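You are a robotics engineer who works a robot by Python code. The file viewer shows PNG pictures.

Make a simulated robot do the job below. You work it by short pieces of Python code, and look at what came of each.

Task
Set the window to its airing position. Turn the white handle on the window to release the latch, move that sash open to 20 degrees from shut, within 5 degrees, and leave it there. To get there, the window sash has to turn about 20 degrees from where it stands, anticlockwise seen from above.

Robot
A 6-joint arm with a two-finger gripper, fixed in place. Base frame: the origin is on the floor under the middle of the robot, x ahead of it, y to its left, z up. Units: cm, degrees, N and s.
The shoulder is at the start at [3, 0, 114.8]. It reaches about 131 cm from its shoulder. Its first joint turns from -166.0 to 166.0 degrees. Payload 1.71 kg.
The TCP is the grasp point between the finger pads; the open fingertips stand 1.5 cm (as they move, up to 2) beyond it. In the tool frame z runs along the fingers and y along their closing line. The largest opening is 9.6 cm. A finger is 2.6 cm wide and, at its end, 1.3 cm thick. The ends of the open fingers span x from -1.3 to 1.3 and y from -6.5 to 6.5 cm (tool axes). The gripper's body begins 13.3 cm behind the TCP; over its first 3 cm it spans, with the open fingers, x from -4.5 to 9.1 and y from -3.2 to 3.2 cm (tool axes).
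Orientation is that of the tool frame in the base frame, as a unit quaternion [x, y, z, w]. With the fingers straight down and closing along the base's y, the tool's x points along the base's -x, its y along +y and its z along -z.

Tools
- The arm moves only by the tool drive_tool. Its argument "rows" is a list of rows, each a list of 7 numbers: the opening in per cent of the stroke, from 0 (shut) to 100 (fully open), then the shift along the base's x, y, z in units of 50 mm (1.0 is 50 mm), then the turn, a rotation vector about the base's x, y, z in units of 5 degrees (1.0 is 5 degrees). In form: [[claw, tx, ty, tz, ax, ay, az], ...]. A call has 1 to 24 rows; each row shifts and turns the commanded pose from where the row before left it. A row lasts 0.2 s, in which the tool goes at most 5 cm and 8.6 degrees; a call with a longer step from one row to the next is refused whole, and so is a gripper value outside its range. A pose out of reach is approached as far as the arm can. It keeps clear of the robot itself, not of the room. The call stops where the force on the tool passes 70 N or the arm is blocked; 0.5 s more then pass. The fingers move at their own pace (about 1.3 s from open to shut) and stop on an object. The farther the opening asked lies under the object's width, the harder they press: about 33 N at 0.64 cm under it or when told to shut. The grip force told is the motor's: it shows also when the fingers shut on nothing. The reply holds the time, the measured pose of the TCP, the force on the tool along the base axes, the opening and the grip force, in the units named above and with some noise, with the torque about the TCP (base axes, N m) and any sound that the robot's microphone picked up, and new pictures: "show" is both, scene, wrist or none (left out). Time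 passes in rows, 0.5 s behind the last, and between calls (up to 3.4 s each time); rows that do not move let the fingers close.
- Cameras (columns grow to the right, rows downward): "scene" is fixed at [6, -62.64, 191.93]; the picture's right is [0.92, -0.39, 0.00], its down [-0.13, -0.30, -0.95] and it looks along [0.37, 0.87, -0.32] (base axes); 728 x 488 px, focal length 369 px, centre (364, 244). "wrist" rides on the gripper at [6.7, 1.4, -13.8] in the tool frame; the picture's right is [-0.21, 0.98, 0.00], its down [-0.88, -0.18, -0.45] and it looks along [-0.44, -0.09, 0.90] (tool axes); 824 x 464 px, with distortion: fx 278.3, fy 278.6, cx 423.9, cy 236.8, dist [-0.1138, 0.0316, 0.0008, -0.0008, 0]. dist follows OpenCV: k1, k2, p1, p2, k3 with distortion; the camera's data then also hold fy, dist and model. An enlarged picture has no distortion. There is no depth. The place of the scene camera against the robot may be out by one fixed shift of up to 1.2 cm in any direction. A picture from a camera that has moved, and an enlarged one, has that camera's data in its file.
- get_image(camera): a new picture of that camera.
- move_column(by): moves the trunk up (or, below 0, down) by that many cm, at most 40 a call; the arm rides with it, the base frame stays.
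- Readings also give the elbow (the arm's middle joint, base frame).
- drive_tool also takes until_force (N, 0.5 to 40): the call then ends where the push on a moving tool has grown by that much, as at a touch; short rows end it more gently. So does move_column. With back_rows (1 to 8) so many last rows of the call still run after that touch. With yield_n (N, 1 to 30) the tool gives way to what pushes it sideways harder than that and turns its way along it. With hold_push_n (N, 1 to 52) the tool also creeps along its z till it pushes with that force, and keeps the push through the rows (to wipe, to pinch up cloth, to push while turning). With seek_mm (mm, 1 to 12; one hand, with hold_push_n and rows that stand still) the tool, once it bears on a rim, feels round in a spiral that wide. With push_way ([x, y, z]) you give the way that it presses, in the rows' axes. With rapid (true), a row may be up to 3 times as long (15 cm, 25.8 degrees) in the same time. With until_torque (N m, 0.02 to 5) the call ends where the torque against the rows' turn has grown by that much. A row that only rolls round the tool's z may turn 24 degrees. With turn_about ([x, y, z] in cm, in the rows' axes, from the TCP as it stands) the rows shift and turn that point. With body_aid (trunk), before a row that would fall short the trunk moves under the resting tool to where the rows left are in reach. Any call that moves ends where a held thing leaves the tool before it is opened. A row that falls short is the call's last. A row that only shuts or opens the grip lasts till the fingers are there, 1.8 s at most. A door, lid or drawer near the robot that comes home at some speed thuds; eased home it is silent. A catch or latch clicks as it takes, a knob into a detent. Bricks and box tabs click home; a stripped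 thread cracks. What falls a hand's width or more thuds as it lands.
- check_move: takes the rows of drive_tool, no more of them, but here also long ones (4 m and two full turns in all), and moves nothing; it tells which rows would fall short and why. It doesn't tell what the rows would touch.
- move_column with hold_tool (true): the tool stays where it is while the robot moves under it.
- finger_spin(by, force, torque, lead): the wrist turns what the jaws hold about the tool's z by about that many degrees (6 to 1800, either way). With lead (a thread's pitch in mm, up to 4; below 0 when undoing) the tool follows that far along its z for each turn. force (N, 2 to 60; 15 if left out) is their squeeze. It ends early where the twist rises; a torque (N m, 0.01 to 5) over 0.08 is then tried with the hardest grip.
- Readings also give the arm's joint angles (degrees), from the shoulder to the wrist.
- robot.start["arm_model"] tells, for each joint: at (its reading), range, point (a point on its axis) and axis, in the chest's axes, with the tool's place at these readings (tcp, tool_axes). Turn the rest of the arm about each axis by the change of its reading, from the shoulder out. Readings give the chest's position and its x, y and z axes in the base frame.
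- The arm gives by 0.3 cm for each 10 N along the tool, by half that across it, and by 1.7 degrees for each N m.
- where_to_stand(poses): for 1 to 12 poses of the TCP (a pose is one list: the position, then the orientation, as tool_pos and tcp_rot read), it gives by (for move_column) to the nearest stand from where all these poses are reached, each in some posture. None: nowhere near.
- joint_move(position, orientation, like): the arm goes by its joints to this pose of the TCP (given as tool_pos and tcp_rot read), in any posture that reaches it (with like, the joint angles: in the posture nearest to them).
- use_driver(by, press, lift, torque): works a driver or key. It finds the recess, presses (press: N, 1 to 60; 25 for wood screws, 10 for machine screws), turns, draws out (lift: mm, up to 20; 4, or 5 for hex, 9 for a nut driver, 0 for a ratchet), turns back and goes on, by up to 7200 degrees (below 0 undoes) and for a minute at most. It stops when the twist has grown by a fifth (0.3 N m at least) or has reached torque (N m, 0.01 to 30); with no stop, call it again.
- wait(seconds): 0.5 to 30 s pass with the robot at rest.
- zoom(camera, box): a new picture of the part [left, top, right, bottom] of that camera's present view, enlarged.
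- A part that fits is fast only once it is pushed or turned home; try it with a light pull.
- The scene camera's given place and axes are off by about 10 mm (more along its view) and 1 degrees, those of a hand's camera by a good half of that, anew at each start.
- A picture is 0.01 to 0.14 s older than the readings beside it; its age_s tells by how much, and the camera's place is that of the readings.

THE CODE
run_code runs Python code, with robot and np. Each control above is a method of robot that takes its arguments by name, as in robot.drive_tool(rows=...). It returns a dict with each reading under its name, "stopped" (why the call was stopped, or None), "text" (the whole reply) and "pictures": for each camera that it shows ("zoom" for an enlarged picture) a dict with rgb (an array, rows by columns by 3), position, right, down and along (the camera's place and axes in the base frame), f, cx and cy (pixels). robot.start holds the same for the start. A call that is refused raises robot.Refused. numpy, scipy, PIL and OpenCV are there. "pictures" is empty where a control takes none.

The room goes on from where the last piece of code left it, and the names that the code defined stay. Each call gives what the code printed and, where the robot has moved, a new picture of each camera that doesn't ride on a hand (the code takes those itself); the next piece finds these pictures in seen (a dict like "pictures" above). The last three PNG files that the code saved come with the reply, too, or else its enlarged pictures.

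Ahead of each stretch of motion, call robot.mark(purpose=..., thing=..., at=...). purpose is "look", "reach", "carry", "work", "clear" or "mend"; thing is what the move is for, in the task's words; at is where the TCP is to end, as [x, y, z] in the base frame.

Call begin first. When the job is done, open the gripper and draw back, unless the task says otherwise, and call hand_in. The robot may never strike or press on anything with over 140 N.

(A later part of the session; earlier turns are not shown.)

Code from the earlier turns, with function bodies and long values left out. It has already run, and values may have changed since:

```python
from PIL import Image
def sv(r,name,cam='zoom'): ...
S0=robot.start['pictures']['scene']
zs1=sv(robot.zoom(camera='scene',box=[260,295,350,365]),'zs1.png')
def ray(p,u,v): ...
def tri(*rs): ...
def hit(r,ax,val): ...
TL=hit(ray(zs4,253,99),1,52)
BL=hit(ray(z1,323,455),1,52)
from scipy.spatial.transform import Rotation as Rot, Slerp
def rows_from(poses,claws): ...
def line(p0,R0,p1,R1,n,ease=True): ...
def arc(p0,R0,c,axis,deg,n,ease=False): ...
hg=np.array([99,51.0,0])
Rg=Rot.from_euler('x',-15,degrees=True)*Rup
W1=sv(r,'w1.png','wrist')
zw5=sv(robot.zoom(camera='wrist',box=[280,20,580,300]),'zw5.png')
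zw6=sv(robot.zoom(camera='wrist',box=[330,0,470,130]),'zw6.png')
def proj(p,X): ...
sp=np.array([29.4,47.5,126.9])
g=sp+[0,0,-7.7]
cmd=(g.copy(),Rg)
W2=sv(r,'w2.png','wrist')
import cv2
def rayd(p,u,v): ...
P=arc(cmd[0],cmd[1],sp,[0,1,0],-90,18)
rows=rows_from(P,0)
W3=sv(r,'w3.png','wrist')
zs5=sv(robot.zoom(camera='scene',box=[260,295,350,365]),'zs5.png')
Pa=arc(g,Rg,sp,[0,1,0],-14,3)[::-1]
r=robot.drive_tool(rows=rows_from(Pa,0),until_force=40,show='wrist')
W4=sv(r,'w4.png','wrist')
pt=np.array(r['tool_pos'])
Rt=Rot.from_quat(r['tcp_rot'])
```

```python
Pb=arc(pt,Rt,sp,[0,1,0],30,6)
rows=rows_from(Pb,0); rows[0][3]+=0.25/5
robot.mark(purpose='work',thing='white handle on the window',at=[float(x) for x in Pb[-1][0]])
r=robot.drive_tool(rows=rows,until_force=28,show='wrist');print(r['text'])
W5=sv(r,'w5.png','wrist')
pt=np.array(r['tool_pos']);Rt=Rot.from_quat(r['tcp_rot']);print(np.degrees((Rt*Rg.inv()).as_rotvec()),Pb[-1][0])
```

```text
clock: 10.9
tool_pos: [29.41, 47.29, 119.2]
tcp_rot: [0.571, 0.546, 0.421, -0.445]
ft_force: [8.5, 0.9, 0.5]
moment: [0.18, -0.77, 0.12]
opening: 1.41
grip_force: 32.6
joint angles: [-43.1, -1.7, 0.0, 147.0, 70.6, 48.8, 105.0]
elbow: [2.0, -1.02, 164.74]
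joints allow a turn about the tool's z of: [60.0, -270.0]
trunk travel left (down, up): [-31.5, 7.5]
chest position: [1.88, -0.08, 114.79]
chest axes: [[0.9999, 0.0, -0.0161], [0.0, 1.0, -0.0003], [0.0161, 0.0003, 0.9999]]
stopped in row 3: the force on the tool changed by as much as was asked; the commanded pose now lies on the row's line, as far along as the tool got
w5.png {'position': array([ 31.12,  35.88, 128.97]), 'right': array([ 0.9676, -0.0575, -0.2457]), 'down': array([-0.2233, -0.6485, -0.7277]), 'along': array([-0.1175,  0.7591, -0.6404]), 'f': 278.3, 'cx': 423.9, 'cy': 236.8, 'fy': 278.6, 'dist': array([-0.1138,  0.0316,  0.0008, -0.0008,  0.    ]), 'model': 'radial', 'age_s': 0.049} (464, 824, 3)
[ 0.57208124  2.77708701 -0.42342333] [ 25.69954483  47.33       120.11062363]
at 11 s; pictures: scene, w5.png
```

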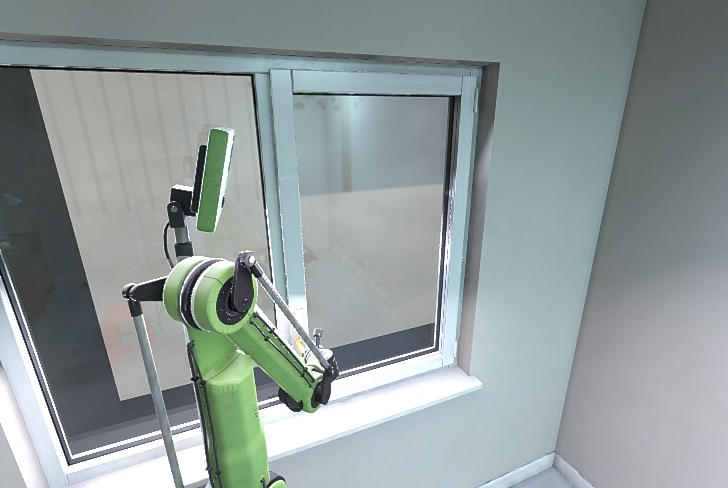

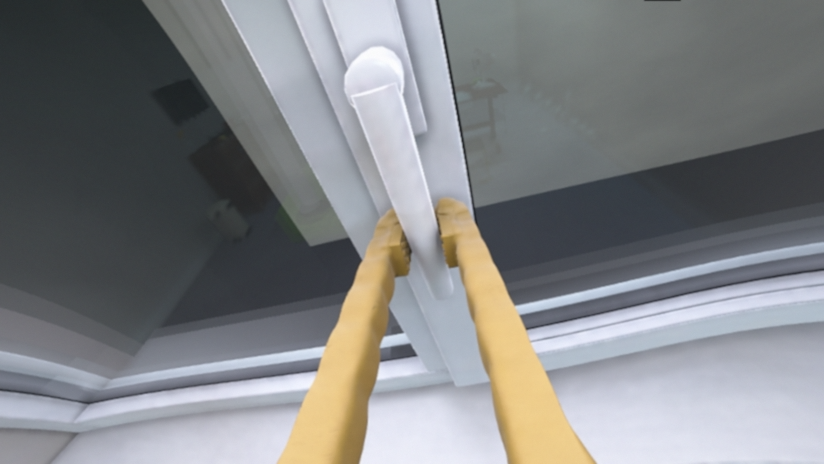

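```python
def rect(p,y,xr=(25,34),zr=(111,131),s=40):
    xs=np.arange(xr[0],xr[1],1/s);zs=np.arange(zr[1],zr[0],-1/s)
    X,Z=np.meshgrid(xs,zs);Pw=np.stack([X,np.full_like(X,y),Z],-1)-p['position']
    a=Pw@p['along'];x=Pw@p['right']/a;yy=Pw@p['down']/a
    if 'dist' in p:
        k1,k2,p1,p2,k3=p['dist'];r2=x*x+yy*yy;f=1+k1*r2+k2*r2*r2
        x,yy=x*f+2*p1*x*yy+p2*(r2+2*x*x),yy*f+p1*(r2+2*yy*yy)+2*p2*x*yy
    return cv2.remap(p['rgb'],(p['cx']+p['f']*x).astype('f4'),(p['cy']+p.get('fy',p['f'])*yy).astype('f4'),cv2.INTER_CUBIC)
ims=[]
for p in (W1,W2,W3,W4,W5):
    im=rect(p,47.1,xr=(26.4,32.4)).copy(); im[:,120]=[255,0,0]; ims.append(im)
Image.fromarray(np.hstack(ims)).save('cmp.png')
zs6=sv(robot.zoom(camera='scene',box=[260,295,350,365]),'zs6.png')
def enh(a): return np.clip((a.astype(float)-170)*3,0,255).astype('u1')
Image.fromarray(np.hstack([enh(q['rgb'][70:430,270:410]) for q in (zs1,zs5,zs6)])).resize((840,720)).save('cmp2.png')
```

```text
zs6.png {'position': array([  6.  , -62.64, 191.93]), 'right': array([ 0.9197, -0.3927,  0.    ]), 'down': array([-0.1265, -0.2962, -0.9467]), 'along': array([ 0.3718,  0.8707, -0.3221]), 'f': 2571.0, 'cx': 775.3, 'cy': -355.5, 'age_s': 0.02} (488, 728, 3)
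at 11 s; pictures: cmp.png, zs6.png, cmp2.png
```

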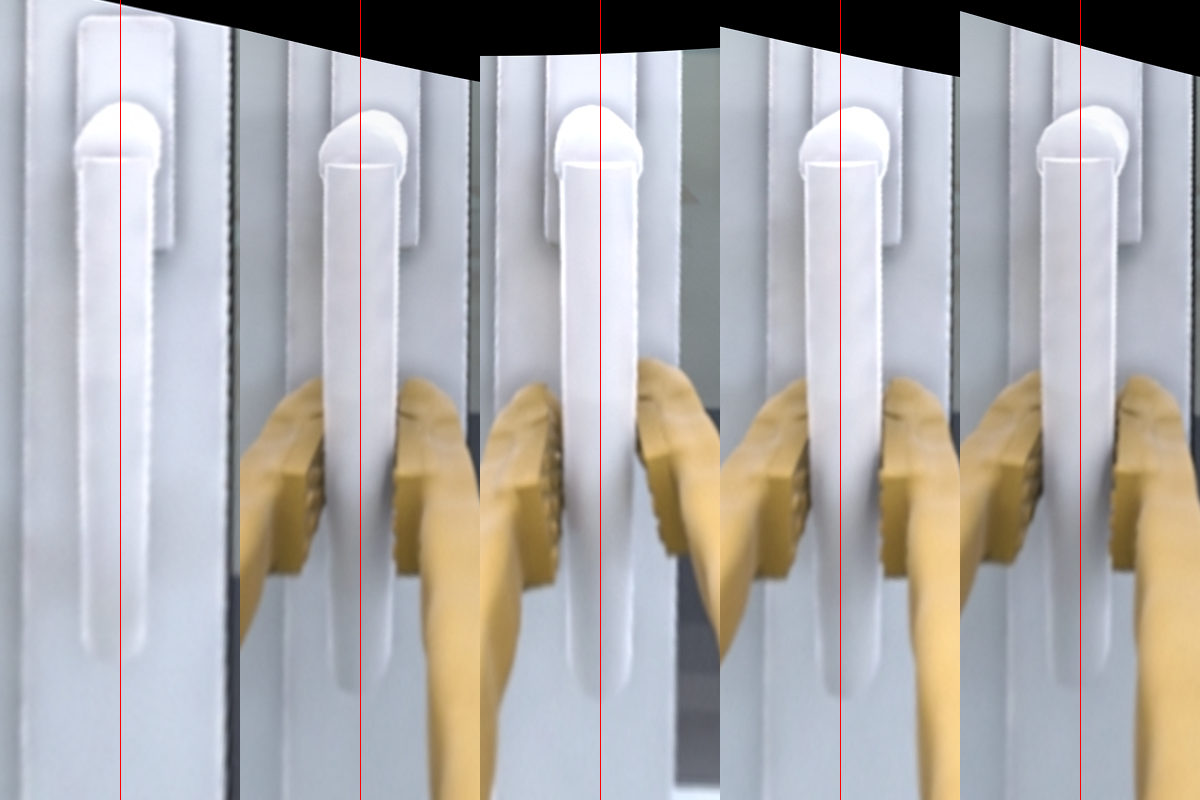

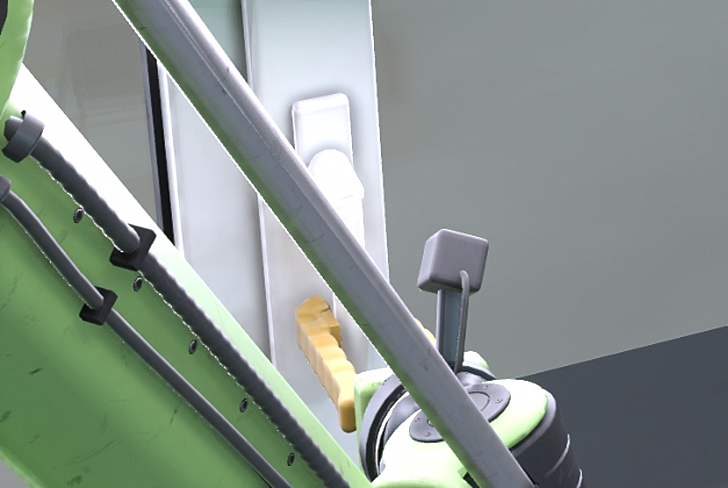

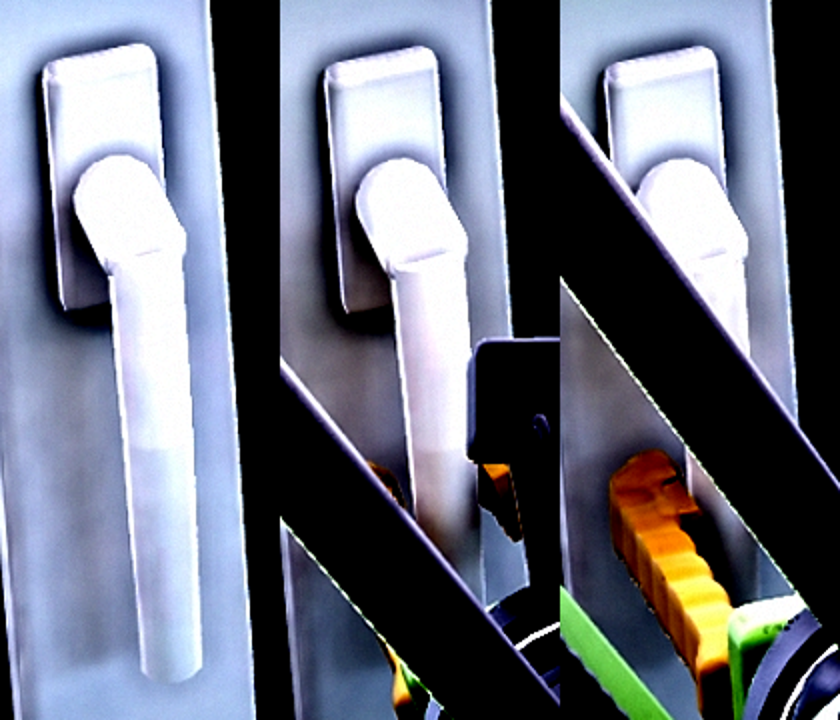

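```python
Pb=arc(g,Rg,sp,[0,1,0],30,15)[2:]
rows=[[0,-0.2/5,0,0,0,0,0]]+rows_from(Pb,0)
robot.mark(purpose='work',thing='white handle on the window',at=[float(x) for x in Pb[-1][0]])
r=robot.drive_tool(rows=rows,until_force=25,show='wrist');print(r['text'])
W6=sv(r,'w6.png','wrist')
pt=np.array(r['tool_pos']);Rt=Rot.from_quat(r['tcp_rot']);print(np.degrees((Rt*Rg.inv()).as_rotvec()),Pb[-1][0])
```

```text
clock: 12.4
tool_pos: [29.46, 47.33, 119.29]
tcp_rot: [0.58, 0.539, 0.409, -0.454]
ft_force: [7.4, 3.4, -3.1]
moment: [0.2, -0.53, 0.16]
opening: 1.48
grip_force: 32.9
joint angles: [-42.8, -1.8, 0.0, 146.6, 70.4, 49.5, 107.2]
elbow: [1.89, -1.23, 164.92]
joints allow a turn about the tool's z of: [60.0, -280.0]
trunk travel left (down, up): [-31.5, 7.5]
chest position: [1.86, -0.08, 114.8]
chest axes: [[0.9999, -0.0001, -0.0159], [0.0, 1.0, -0.0004], [0.0159, 0.0004, 0.9999]]
stopped in row 5: the force on the tool changed by as much as was asked; the commanded pose now lies on the row's line, as far along as the tool got
w6.png {'position': array([ 31.59,  35.79, 128.96]), 'right': array([ 0.9572, -0.0595, -0.2832]), 'down': array([-0.2522, -0.6513, -0.7157]), 'along': array([-0.1418,  0.7565, -0.6384]), 'f': 278.3, 'cx': 423.9, 'cy': 236.8, 'fy': 278.6, 'dist': array([-0.1138,  0.0316,  0.0008, -0.0008,  0.    ]), 'model': 'radial', 'age_s': 0.043} (464, 824, 3)
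[ 0.28039221  4.91593863 -0.41599997] [ 25.55        47.5        120.23160439]
at 12 s; pictures: scene, w6.png
```

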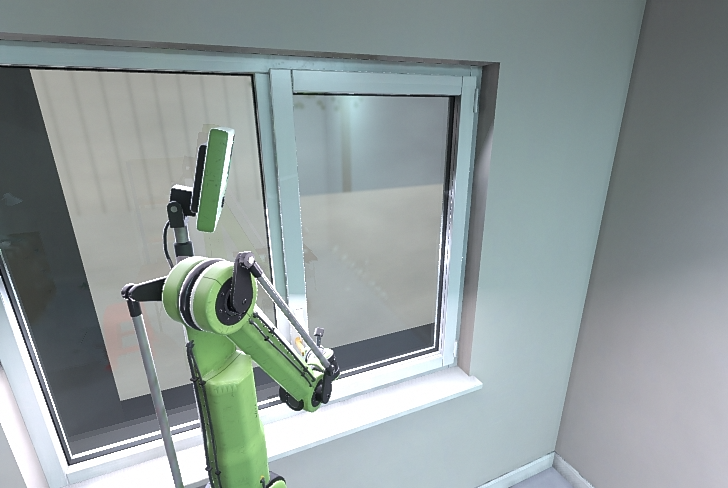

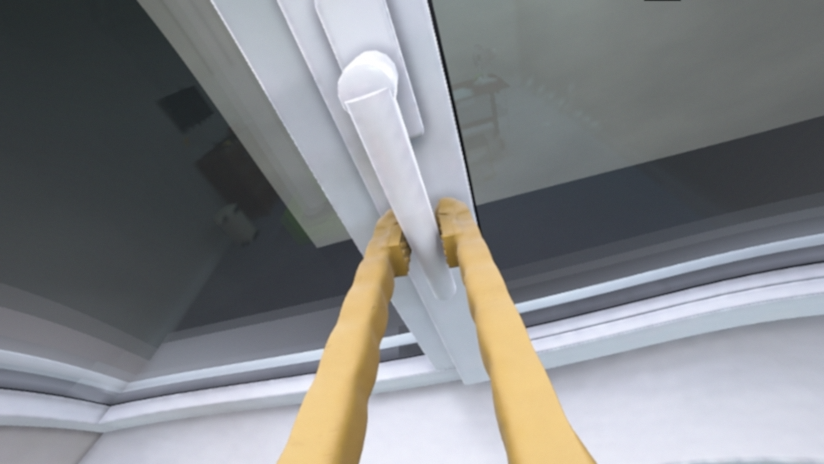

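```python
g2=sp+[0,0,-11.0]
robot.mark(purpose='mend',thing='white handle on the window',at=[float(x) for x in g2])
P=line(pt,Rt,g2,Rg,4)
r=robot.drive_tool(rows=[[38,0,0,0,0,0,0]]+rows_from(P,38),show='wrist');print(r['text'])
W7=sv(r,'w7.png','wrist')
pt=np.array(r['tool_pos']);Rt=Rot.from_quat(r['tcp_rot']);print(np.degrees((Rt*Rg.inv()).as_rotvec()))
ims=[]
for p in (W2,W4,W5,W6,W7):
    im=rect(p,47.1,xr=(26.4,32.4)).copy(); im[:,120]=[255,0,0]; ims.append(im)
Image.fromarray(np.hstack(ims)).save('cmp.png')
```

```text
clock: 16.1
tool_pos: [29.07, 47.45, 115.97]
tcp_rot: [0.566, 0.555, 0.424, -0.438]
ft_force: [0.5, -0.3, 0.8]
moment: [0.02, -0.04, 0.0]
opening: 3.7
grip_force: 0.1
joint angles: [-43.6, 4.4, 0.0, 154.7, 70.0, 48.3, 104.2]
elbow: [5.89, 2.88, 164.42]
joints allow a turn about the tool's z of: [60.0, -270.0]
trunk travel left (down, up): [-31.5, 7.5]
chest position: [1.83, -0.11, 114.8]
chest axes: [[0.9999, 0.0, -0.0156], [0.0, 1.0, -0.0001], [0.0156, 0.0001, 0.9999]]
w7.png {'position': array([ 30.65,  35.95, 125.83]), 'right': array([ 0.9729, -0.0531, -0.2249]), 'down': array([-0.2041, -0.6538, -0.7287]), 'along': array([-0.1084,  0.7548, -0.647 ]), 'f': 278.3, 'cx': 423.9, 'cy': 236.8, 'fy': 278.6, 'dist': array([-0.1138,  0.0316,  0.0008, -0.0008,  0.    ]), 'model': 'radial', 'age_s': 0.02} (464, 824, 3)
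[ 0.11741473  1.4426136  -0.01654861]
at 16 s; pictures: scene, w7.png, cmp.png
```

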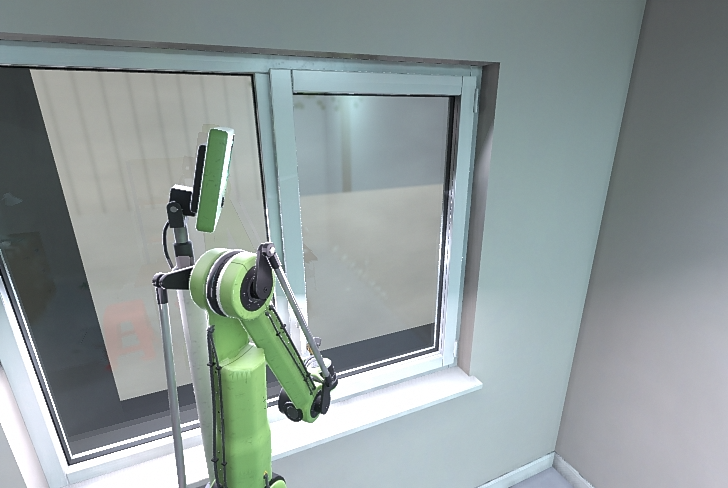

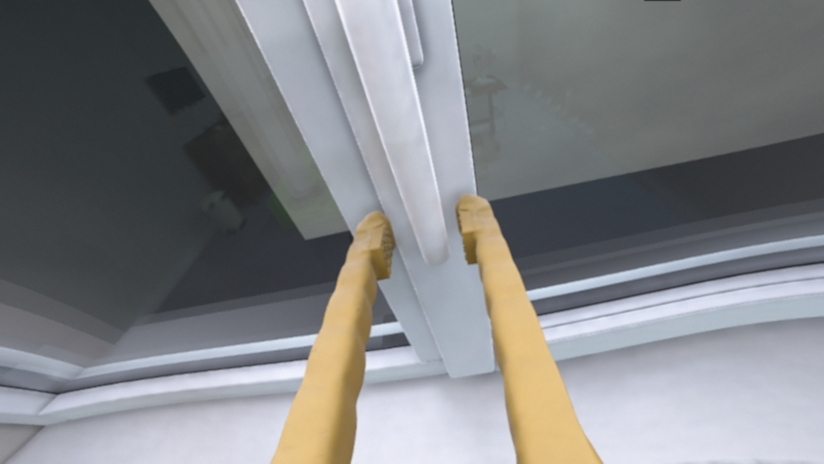

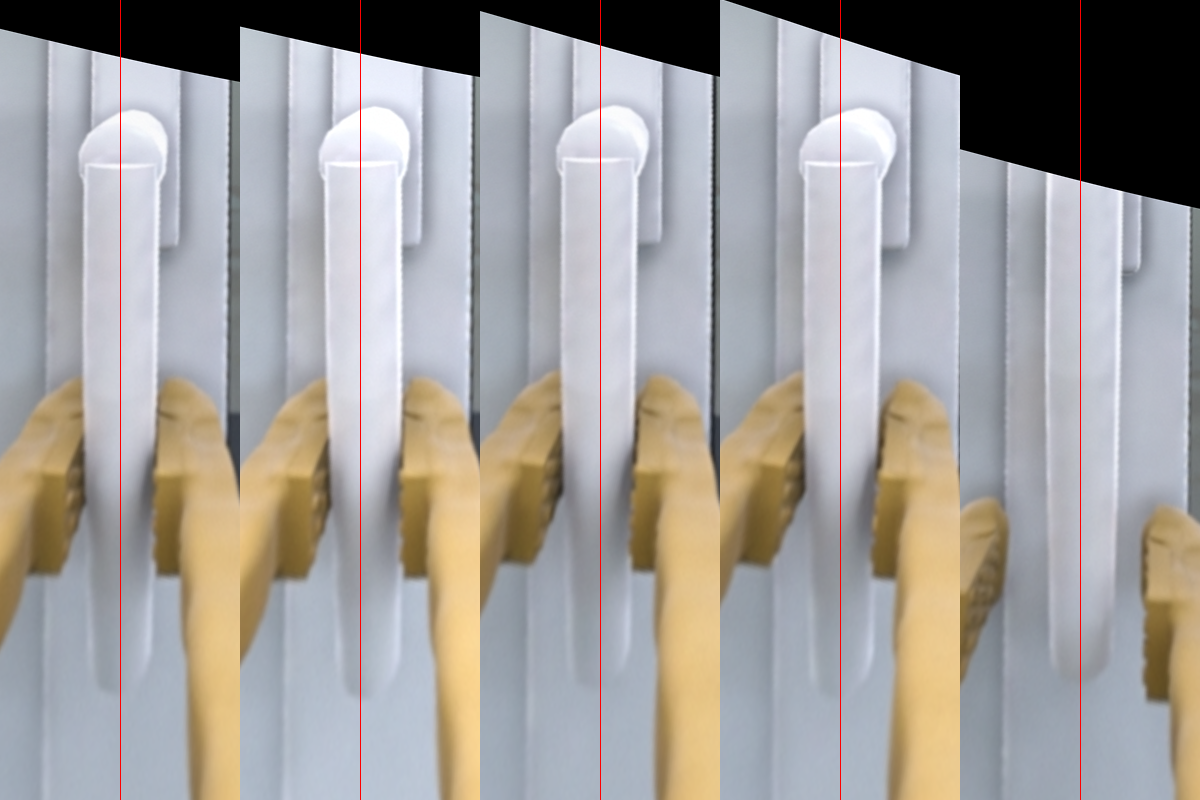

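```python
g2=np.array([29.42,47.5,115.95])
robot.mark(purpose='reach',thing='white handle on the window',at=[float(x) for x in g2])
r=robot.drive_tool(rows=rows_from([(pt,Rt),(g2,Rg)],30)+[[0]*7]);print(r['text'])
def hp(ap,ar):
    return (sp+Rot.from_euler('y',-ap,degrees=True).apply(g2-sp),Rot.from_euler('y',-ar,degrees=True)*Rg)
ap=[0,1.5,3,4.5,6]+list(np.linspace(6,90,21)[1:])
ar=[0,0,0,0.5,1]+list(np.linspace(1,90,21)[1:])
P=[hp(a,b) for a,b in zip(ap,ar)]
rows=rows_from(P,0)
print(robot.check_move(rows=rows)['text'])
robot.mark(purpose='work',thing='white handle on the window',at=[float(x) for x in P[-1][0]])
r=robot.drive_tool(rows=rows,until_force=40,show='wrist');print(r['text'])
W8=sv(r,'w8.png','wrist')
pt=np.array(r['tool_pos']);Rt=Rot.from_quat(r['tcp_rot']);print(np.degrees((Rt*Rg.inv()).as_rotvec()),np.degrees(np.arctan2(pt[0]-sp[0],sp[2]-pt[2])))
```

```text
clock: 17.1
tool_pos: [29.34, 47.63, 116.02]
tcp_rot: [0.56, 0.561, 0.432, -0.431]
ft_force: [2.3, 1.0, 0.2]
moment: [-0.13, 0.11, 0.08]
opening: 1.29
grip_force: 32.7
joint angles: [-43.5, 4.5, 0.0, 154.5, 69.8, 48.1, 102.9]
elbow: [6.14, 2.88, 164.6]
joints allow a turn about the tool's z of: [70.0, -270.0]
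trunk travel left (down, up): [-31.5, 7.5]
chest position: [1.85, -0.11, 114.8]
chest axes: [[0.9999, 0.0, -0.0157], [0.0, 1.0, 0.0], [0.0157, 0.0, 0.9999]]
every row is in reach
clock: 24.9
tool_pos: [40.05, 47.55, 126.8]
tcp_rot: [0.09, 0.701, 0.701, 0.092]
ft_force: [-5.1, 0.6, -26.6]
moment: [0.02, 0.0, -0.07]
opening: 1.29
grip_force: 33.2
joint angles: [-38.9, -0.2, 0.0, 144.1, 90.4, 36.3, -1.3]
elbow: [2.79, -0.34, 164.81]
joints allow a turn about the tool's z of: [170.0, -170.0]
trunk travel left (down, up): [-31.5, 7.5]
chest position: [1.85, -0.04, 114.79]
chest axes: [[0.9999, -0.0001, -0.0157], [0.0001, 1.0, -0.0008], [0.0157, 0.0008, 0.9999]]
w8.png {'position': array([ 30.02,  36.09, 128.1 ]), 'right': array([ 0.1964, -0.052 ,  0.9791]), 'down': array([ 0.7343, -0.654 , -0.182 ]), 'along': array([ 0.6498,  0.7547, -0.0903]), 'f': 278.3, 'cx': 423.9, 'cy': 236.8, 'fy': 278.6, 'dist': array([-0.1138,  0.0316,  0.0008, -0.0008,  0.    ]), 'model': 'radial', 'age_s': 0.029} (464, 824, 3)
[  0.14607283 -90.16061365   0.17932268] 89.4620272698877
at 25 s; pictures: scene, w8.png
```

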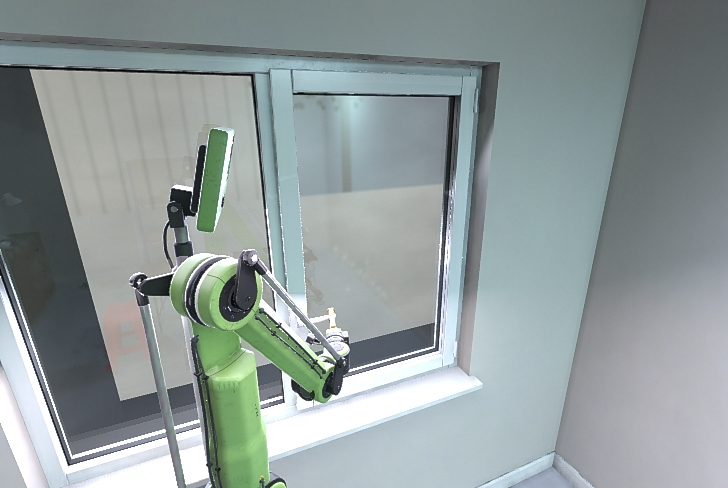

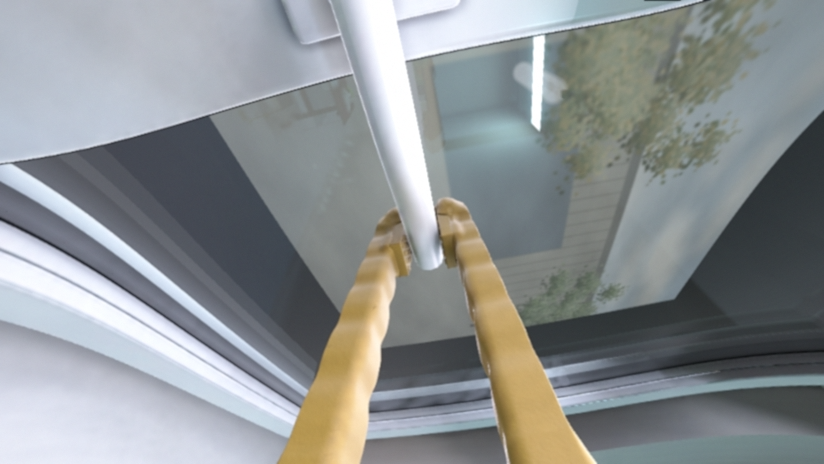

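```python
pshut=pt.copy();Rshut=Rt
P=arc(pt,Rt,hg,[0,0,1],20,22,ease=True)
rows=[[0,-0.1/5,0,-0.3/5,0,0,0]]+rows_from(P,0)
ret=P[-1][1].apply([0,0,-12])
print(robot.check_move(rows=rows+[[60]+list(ret/5)+[0,0,0]])['text'])
robot.mark(purpose='work',thing='window sash',at=[float(x) for x in P[-1][0]])
r=robot.drive_tool(rows=rows,until_force=40,show='wrist');print(r['text'])
W9=sv(r,'w9.png','wrist')
pt=np.array(r['tool_pos']);Rt=Rot.from_quat(r['tcp_rot'])
ang=lambda p:np.degrees(np.arctan2(hg[1]-p[1],hg[0]-p[0]))
print(ang(pt)-ang(pshut),np.degrees((Rt*Rshut.inv()).as_rotvec()),P[-1][0])
```

```text
every row is in reach
clock: 33.8
tool_pos: [44.96, 27.67, 126.76]
tcp_rot: [-0.031, 0.707, 0.706, -0.031]
ft_force: [3.9, 0.8, -4.8]
moment: [0.19, -0.03, 0.08]
opening: 1.29
grip_force: 33.3
joint angles: [-3.5, 5.3, 0.0, 143.2, 89.9, 91.6, -0.9]
elbow: [7.48, 0.11, 164.36]
joints allow a turn about the tool's z of: [170.0, -170.0]
trunk travel left (down, up): [-31.5, 7.5]
chest position: [1.88, -0.1, 114.79]
chest axes: [[0.9999, -0.0001, -0.0161], [0.0, 1.0, -0.0002], [0.0161, 0.0002, 0.9999]]
w9.png {'position': array([ 39.46,  13.55, 128.02]), 'right': array([0.2053, 0.0203, 0.9785]), 'down': array([ 0.9121, -0.3666, -0.1838]), 'along': array([ 0.355 ,  0.9302, -0.0938]), 'f': 278.3, 'cx': 423.9, 'cy': 236.8, 'fy': 278.6, 'dist': array([-0.1138,  0.0316,  0.0008, -0.0008,  0.    ]), 'model': 'radial', 'age_s': 0.031} (464, 824, 3)
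20.00132275217426 [-0.08788954  0.17324491 19.81765082] [ 44.7850895   27.59597301 126.8       ]
at 34 s; pictures: scene, w9.png
```

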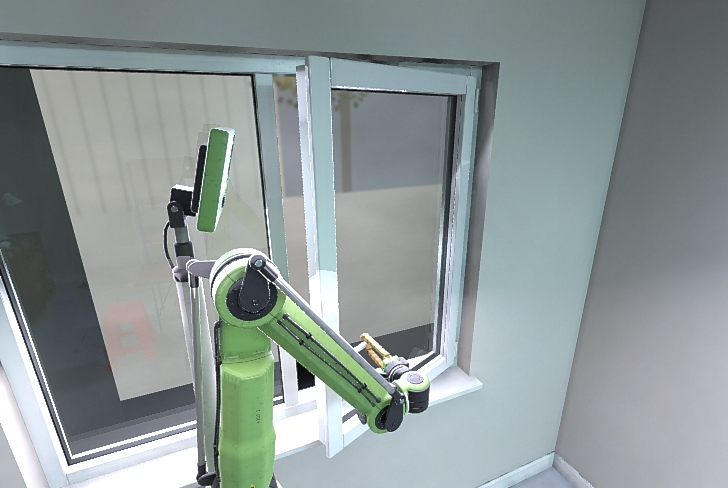

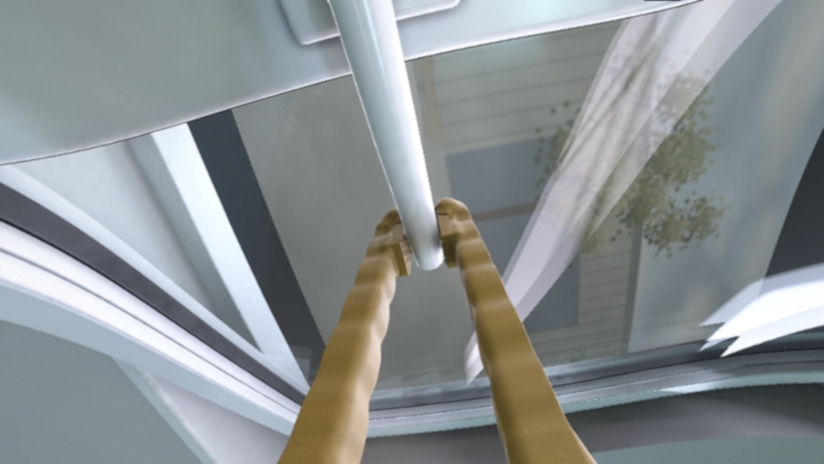

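```python
za=robot.zoom(camera='scene',box=[290,400,410,480])['pictures']['zoom']
end=pt+Rt.apply([0,0,-12])
P=line(pt,Rt,end,Rt,7)
rows=[[50,0,0,0,0,0,0]]+rows_from(P,[60,70,80,90,100,100,100])
c=robot.check_move(rows=rows)['text'];print(c)
assert 'every row' in c
robot.mark(purpose='clear',thing='white handle on the window',at=[float(x) for x in end])
r=robot.drive_tool(rows=rows,show='wrist');print(r['text'])
W10=sv(r,'w10.png','wrist')
zb=robot.zoom(camera='scene',box=[290,400,410,480])['pictures']['zoom']
Image.fromarray(np.vstack([za['rgb'],zb['rgb']])).save('zab.png')
for a in (15,20,25):
    Q=Rot.from_euler('z',a,degrees=True)
    print(a,np.round(proj(zb,hg+Q.apply(BL-hg))),np.round(proj(S0,hg+Q.apply(TL-hg))))
```

```text
every row is in reach
clock: 37.9
tool_pos: [45.85, 15.59, 126.74]
tcp_rot: [-0.03, 0.706, 0.707, -0.029]
ft_force: [0.0, 0.1, -0.5]
moment: [0.01, 0.03, -0.01]
opening: 9.6
grip_force: 0.0
joint angles: [12.4, 7.4, 0.0, 143.2, 90.0, 107.2, -1.0]
elbow: [9.18, -1.18, 164.03]
joints allow a turn about the tool's z of: [170.0, -170.0]
trunk travel left (down, up): [-31.5, 7.5]
chest position: [1.83, -0.12, 114.8]
chest axes: [[0.9999, 0.0, -0.0156], [0.0, 1.0, 0.0], [0.0156, 0.0, 0.9999]]
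w10.png {'position': array([ 40.2 ,   1.42, 127.8 ]), 'right': array([0.2045, 0.0159, 0.9788]), 'down': array([ 0.9108, -0.3695, -0.1844]), 'along': array([ 0.3587,  0.9291, -0.0899]), 'f': 278.3, 'cx': 423.9, 'cy': 236.8, 'fy': 278.6, 'dist': array([-0.1138,  0.0316,  0.0008, -0.0008,  0.    ]), 'model': 'radial', 'age_s': 0.04} (464, 824, 3)
15 [161. 276.] [293.  59.]
20 [224. 351.] [307.  56.]
25 [300. 424.] [325.  53.]
at 38 s; pictures: scene, w10.png, zab.png
```

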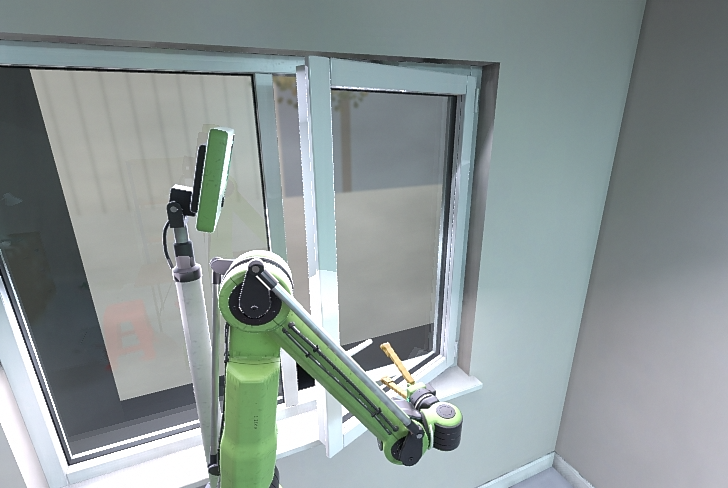

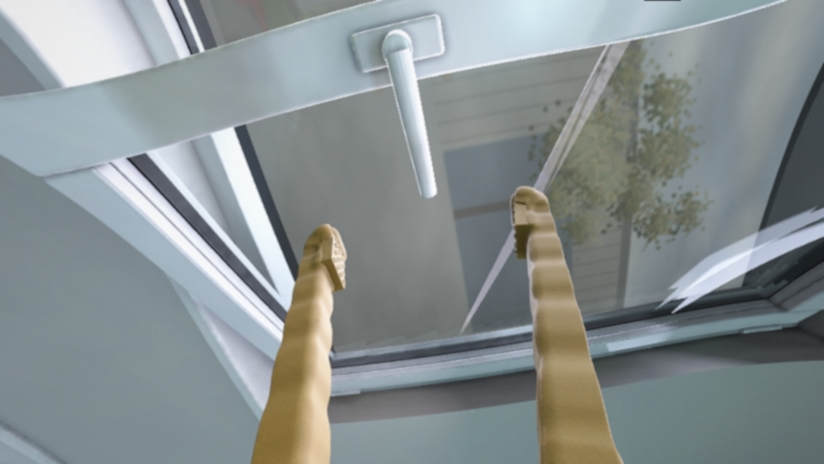

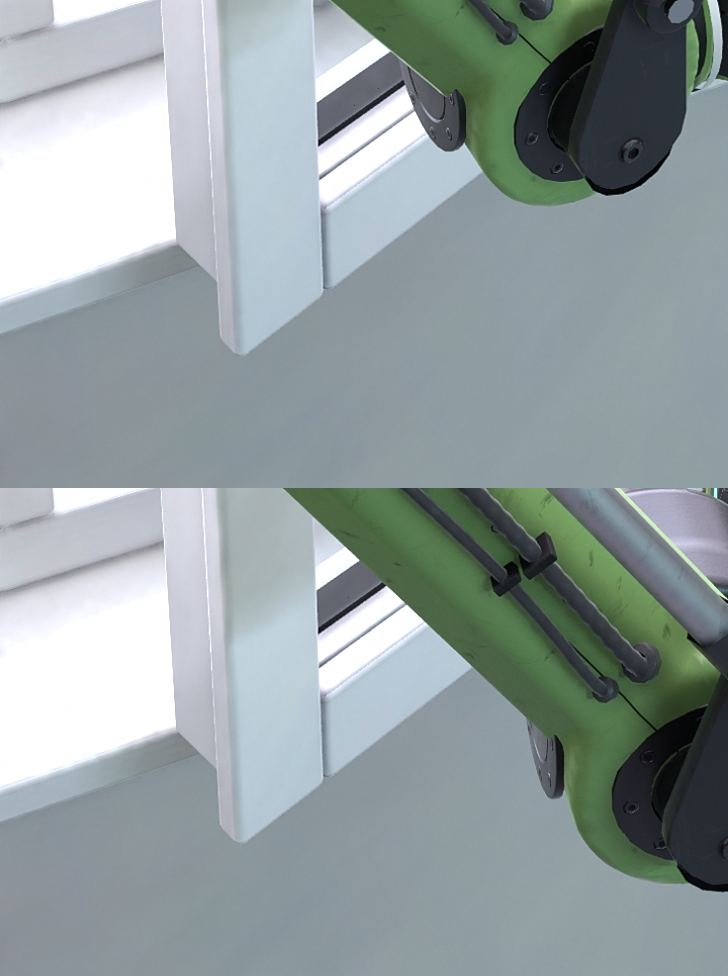

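Request:
hand_in()

```text
Handed in.
```

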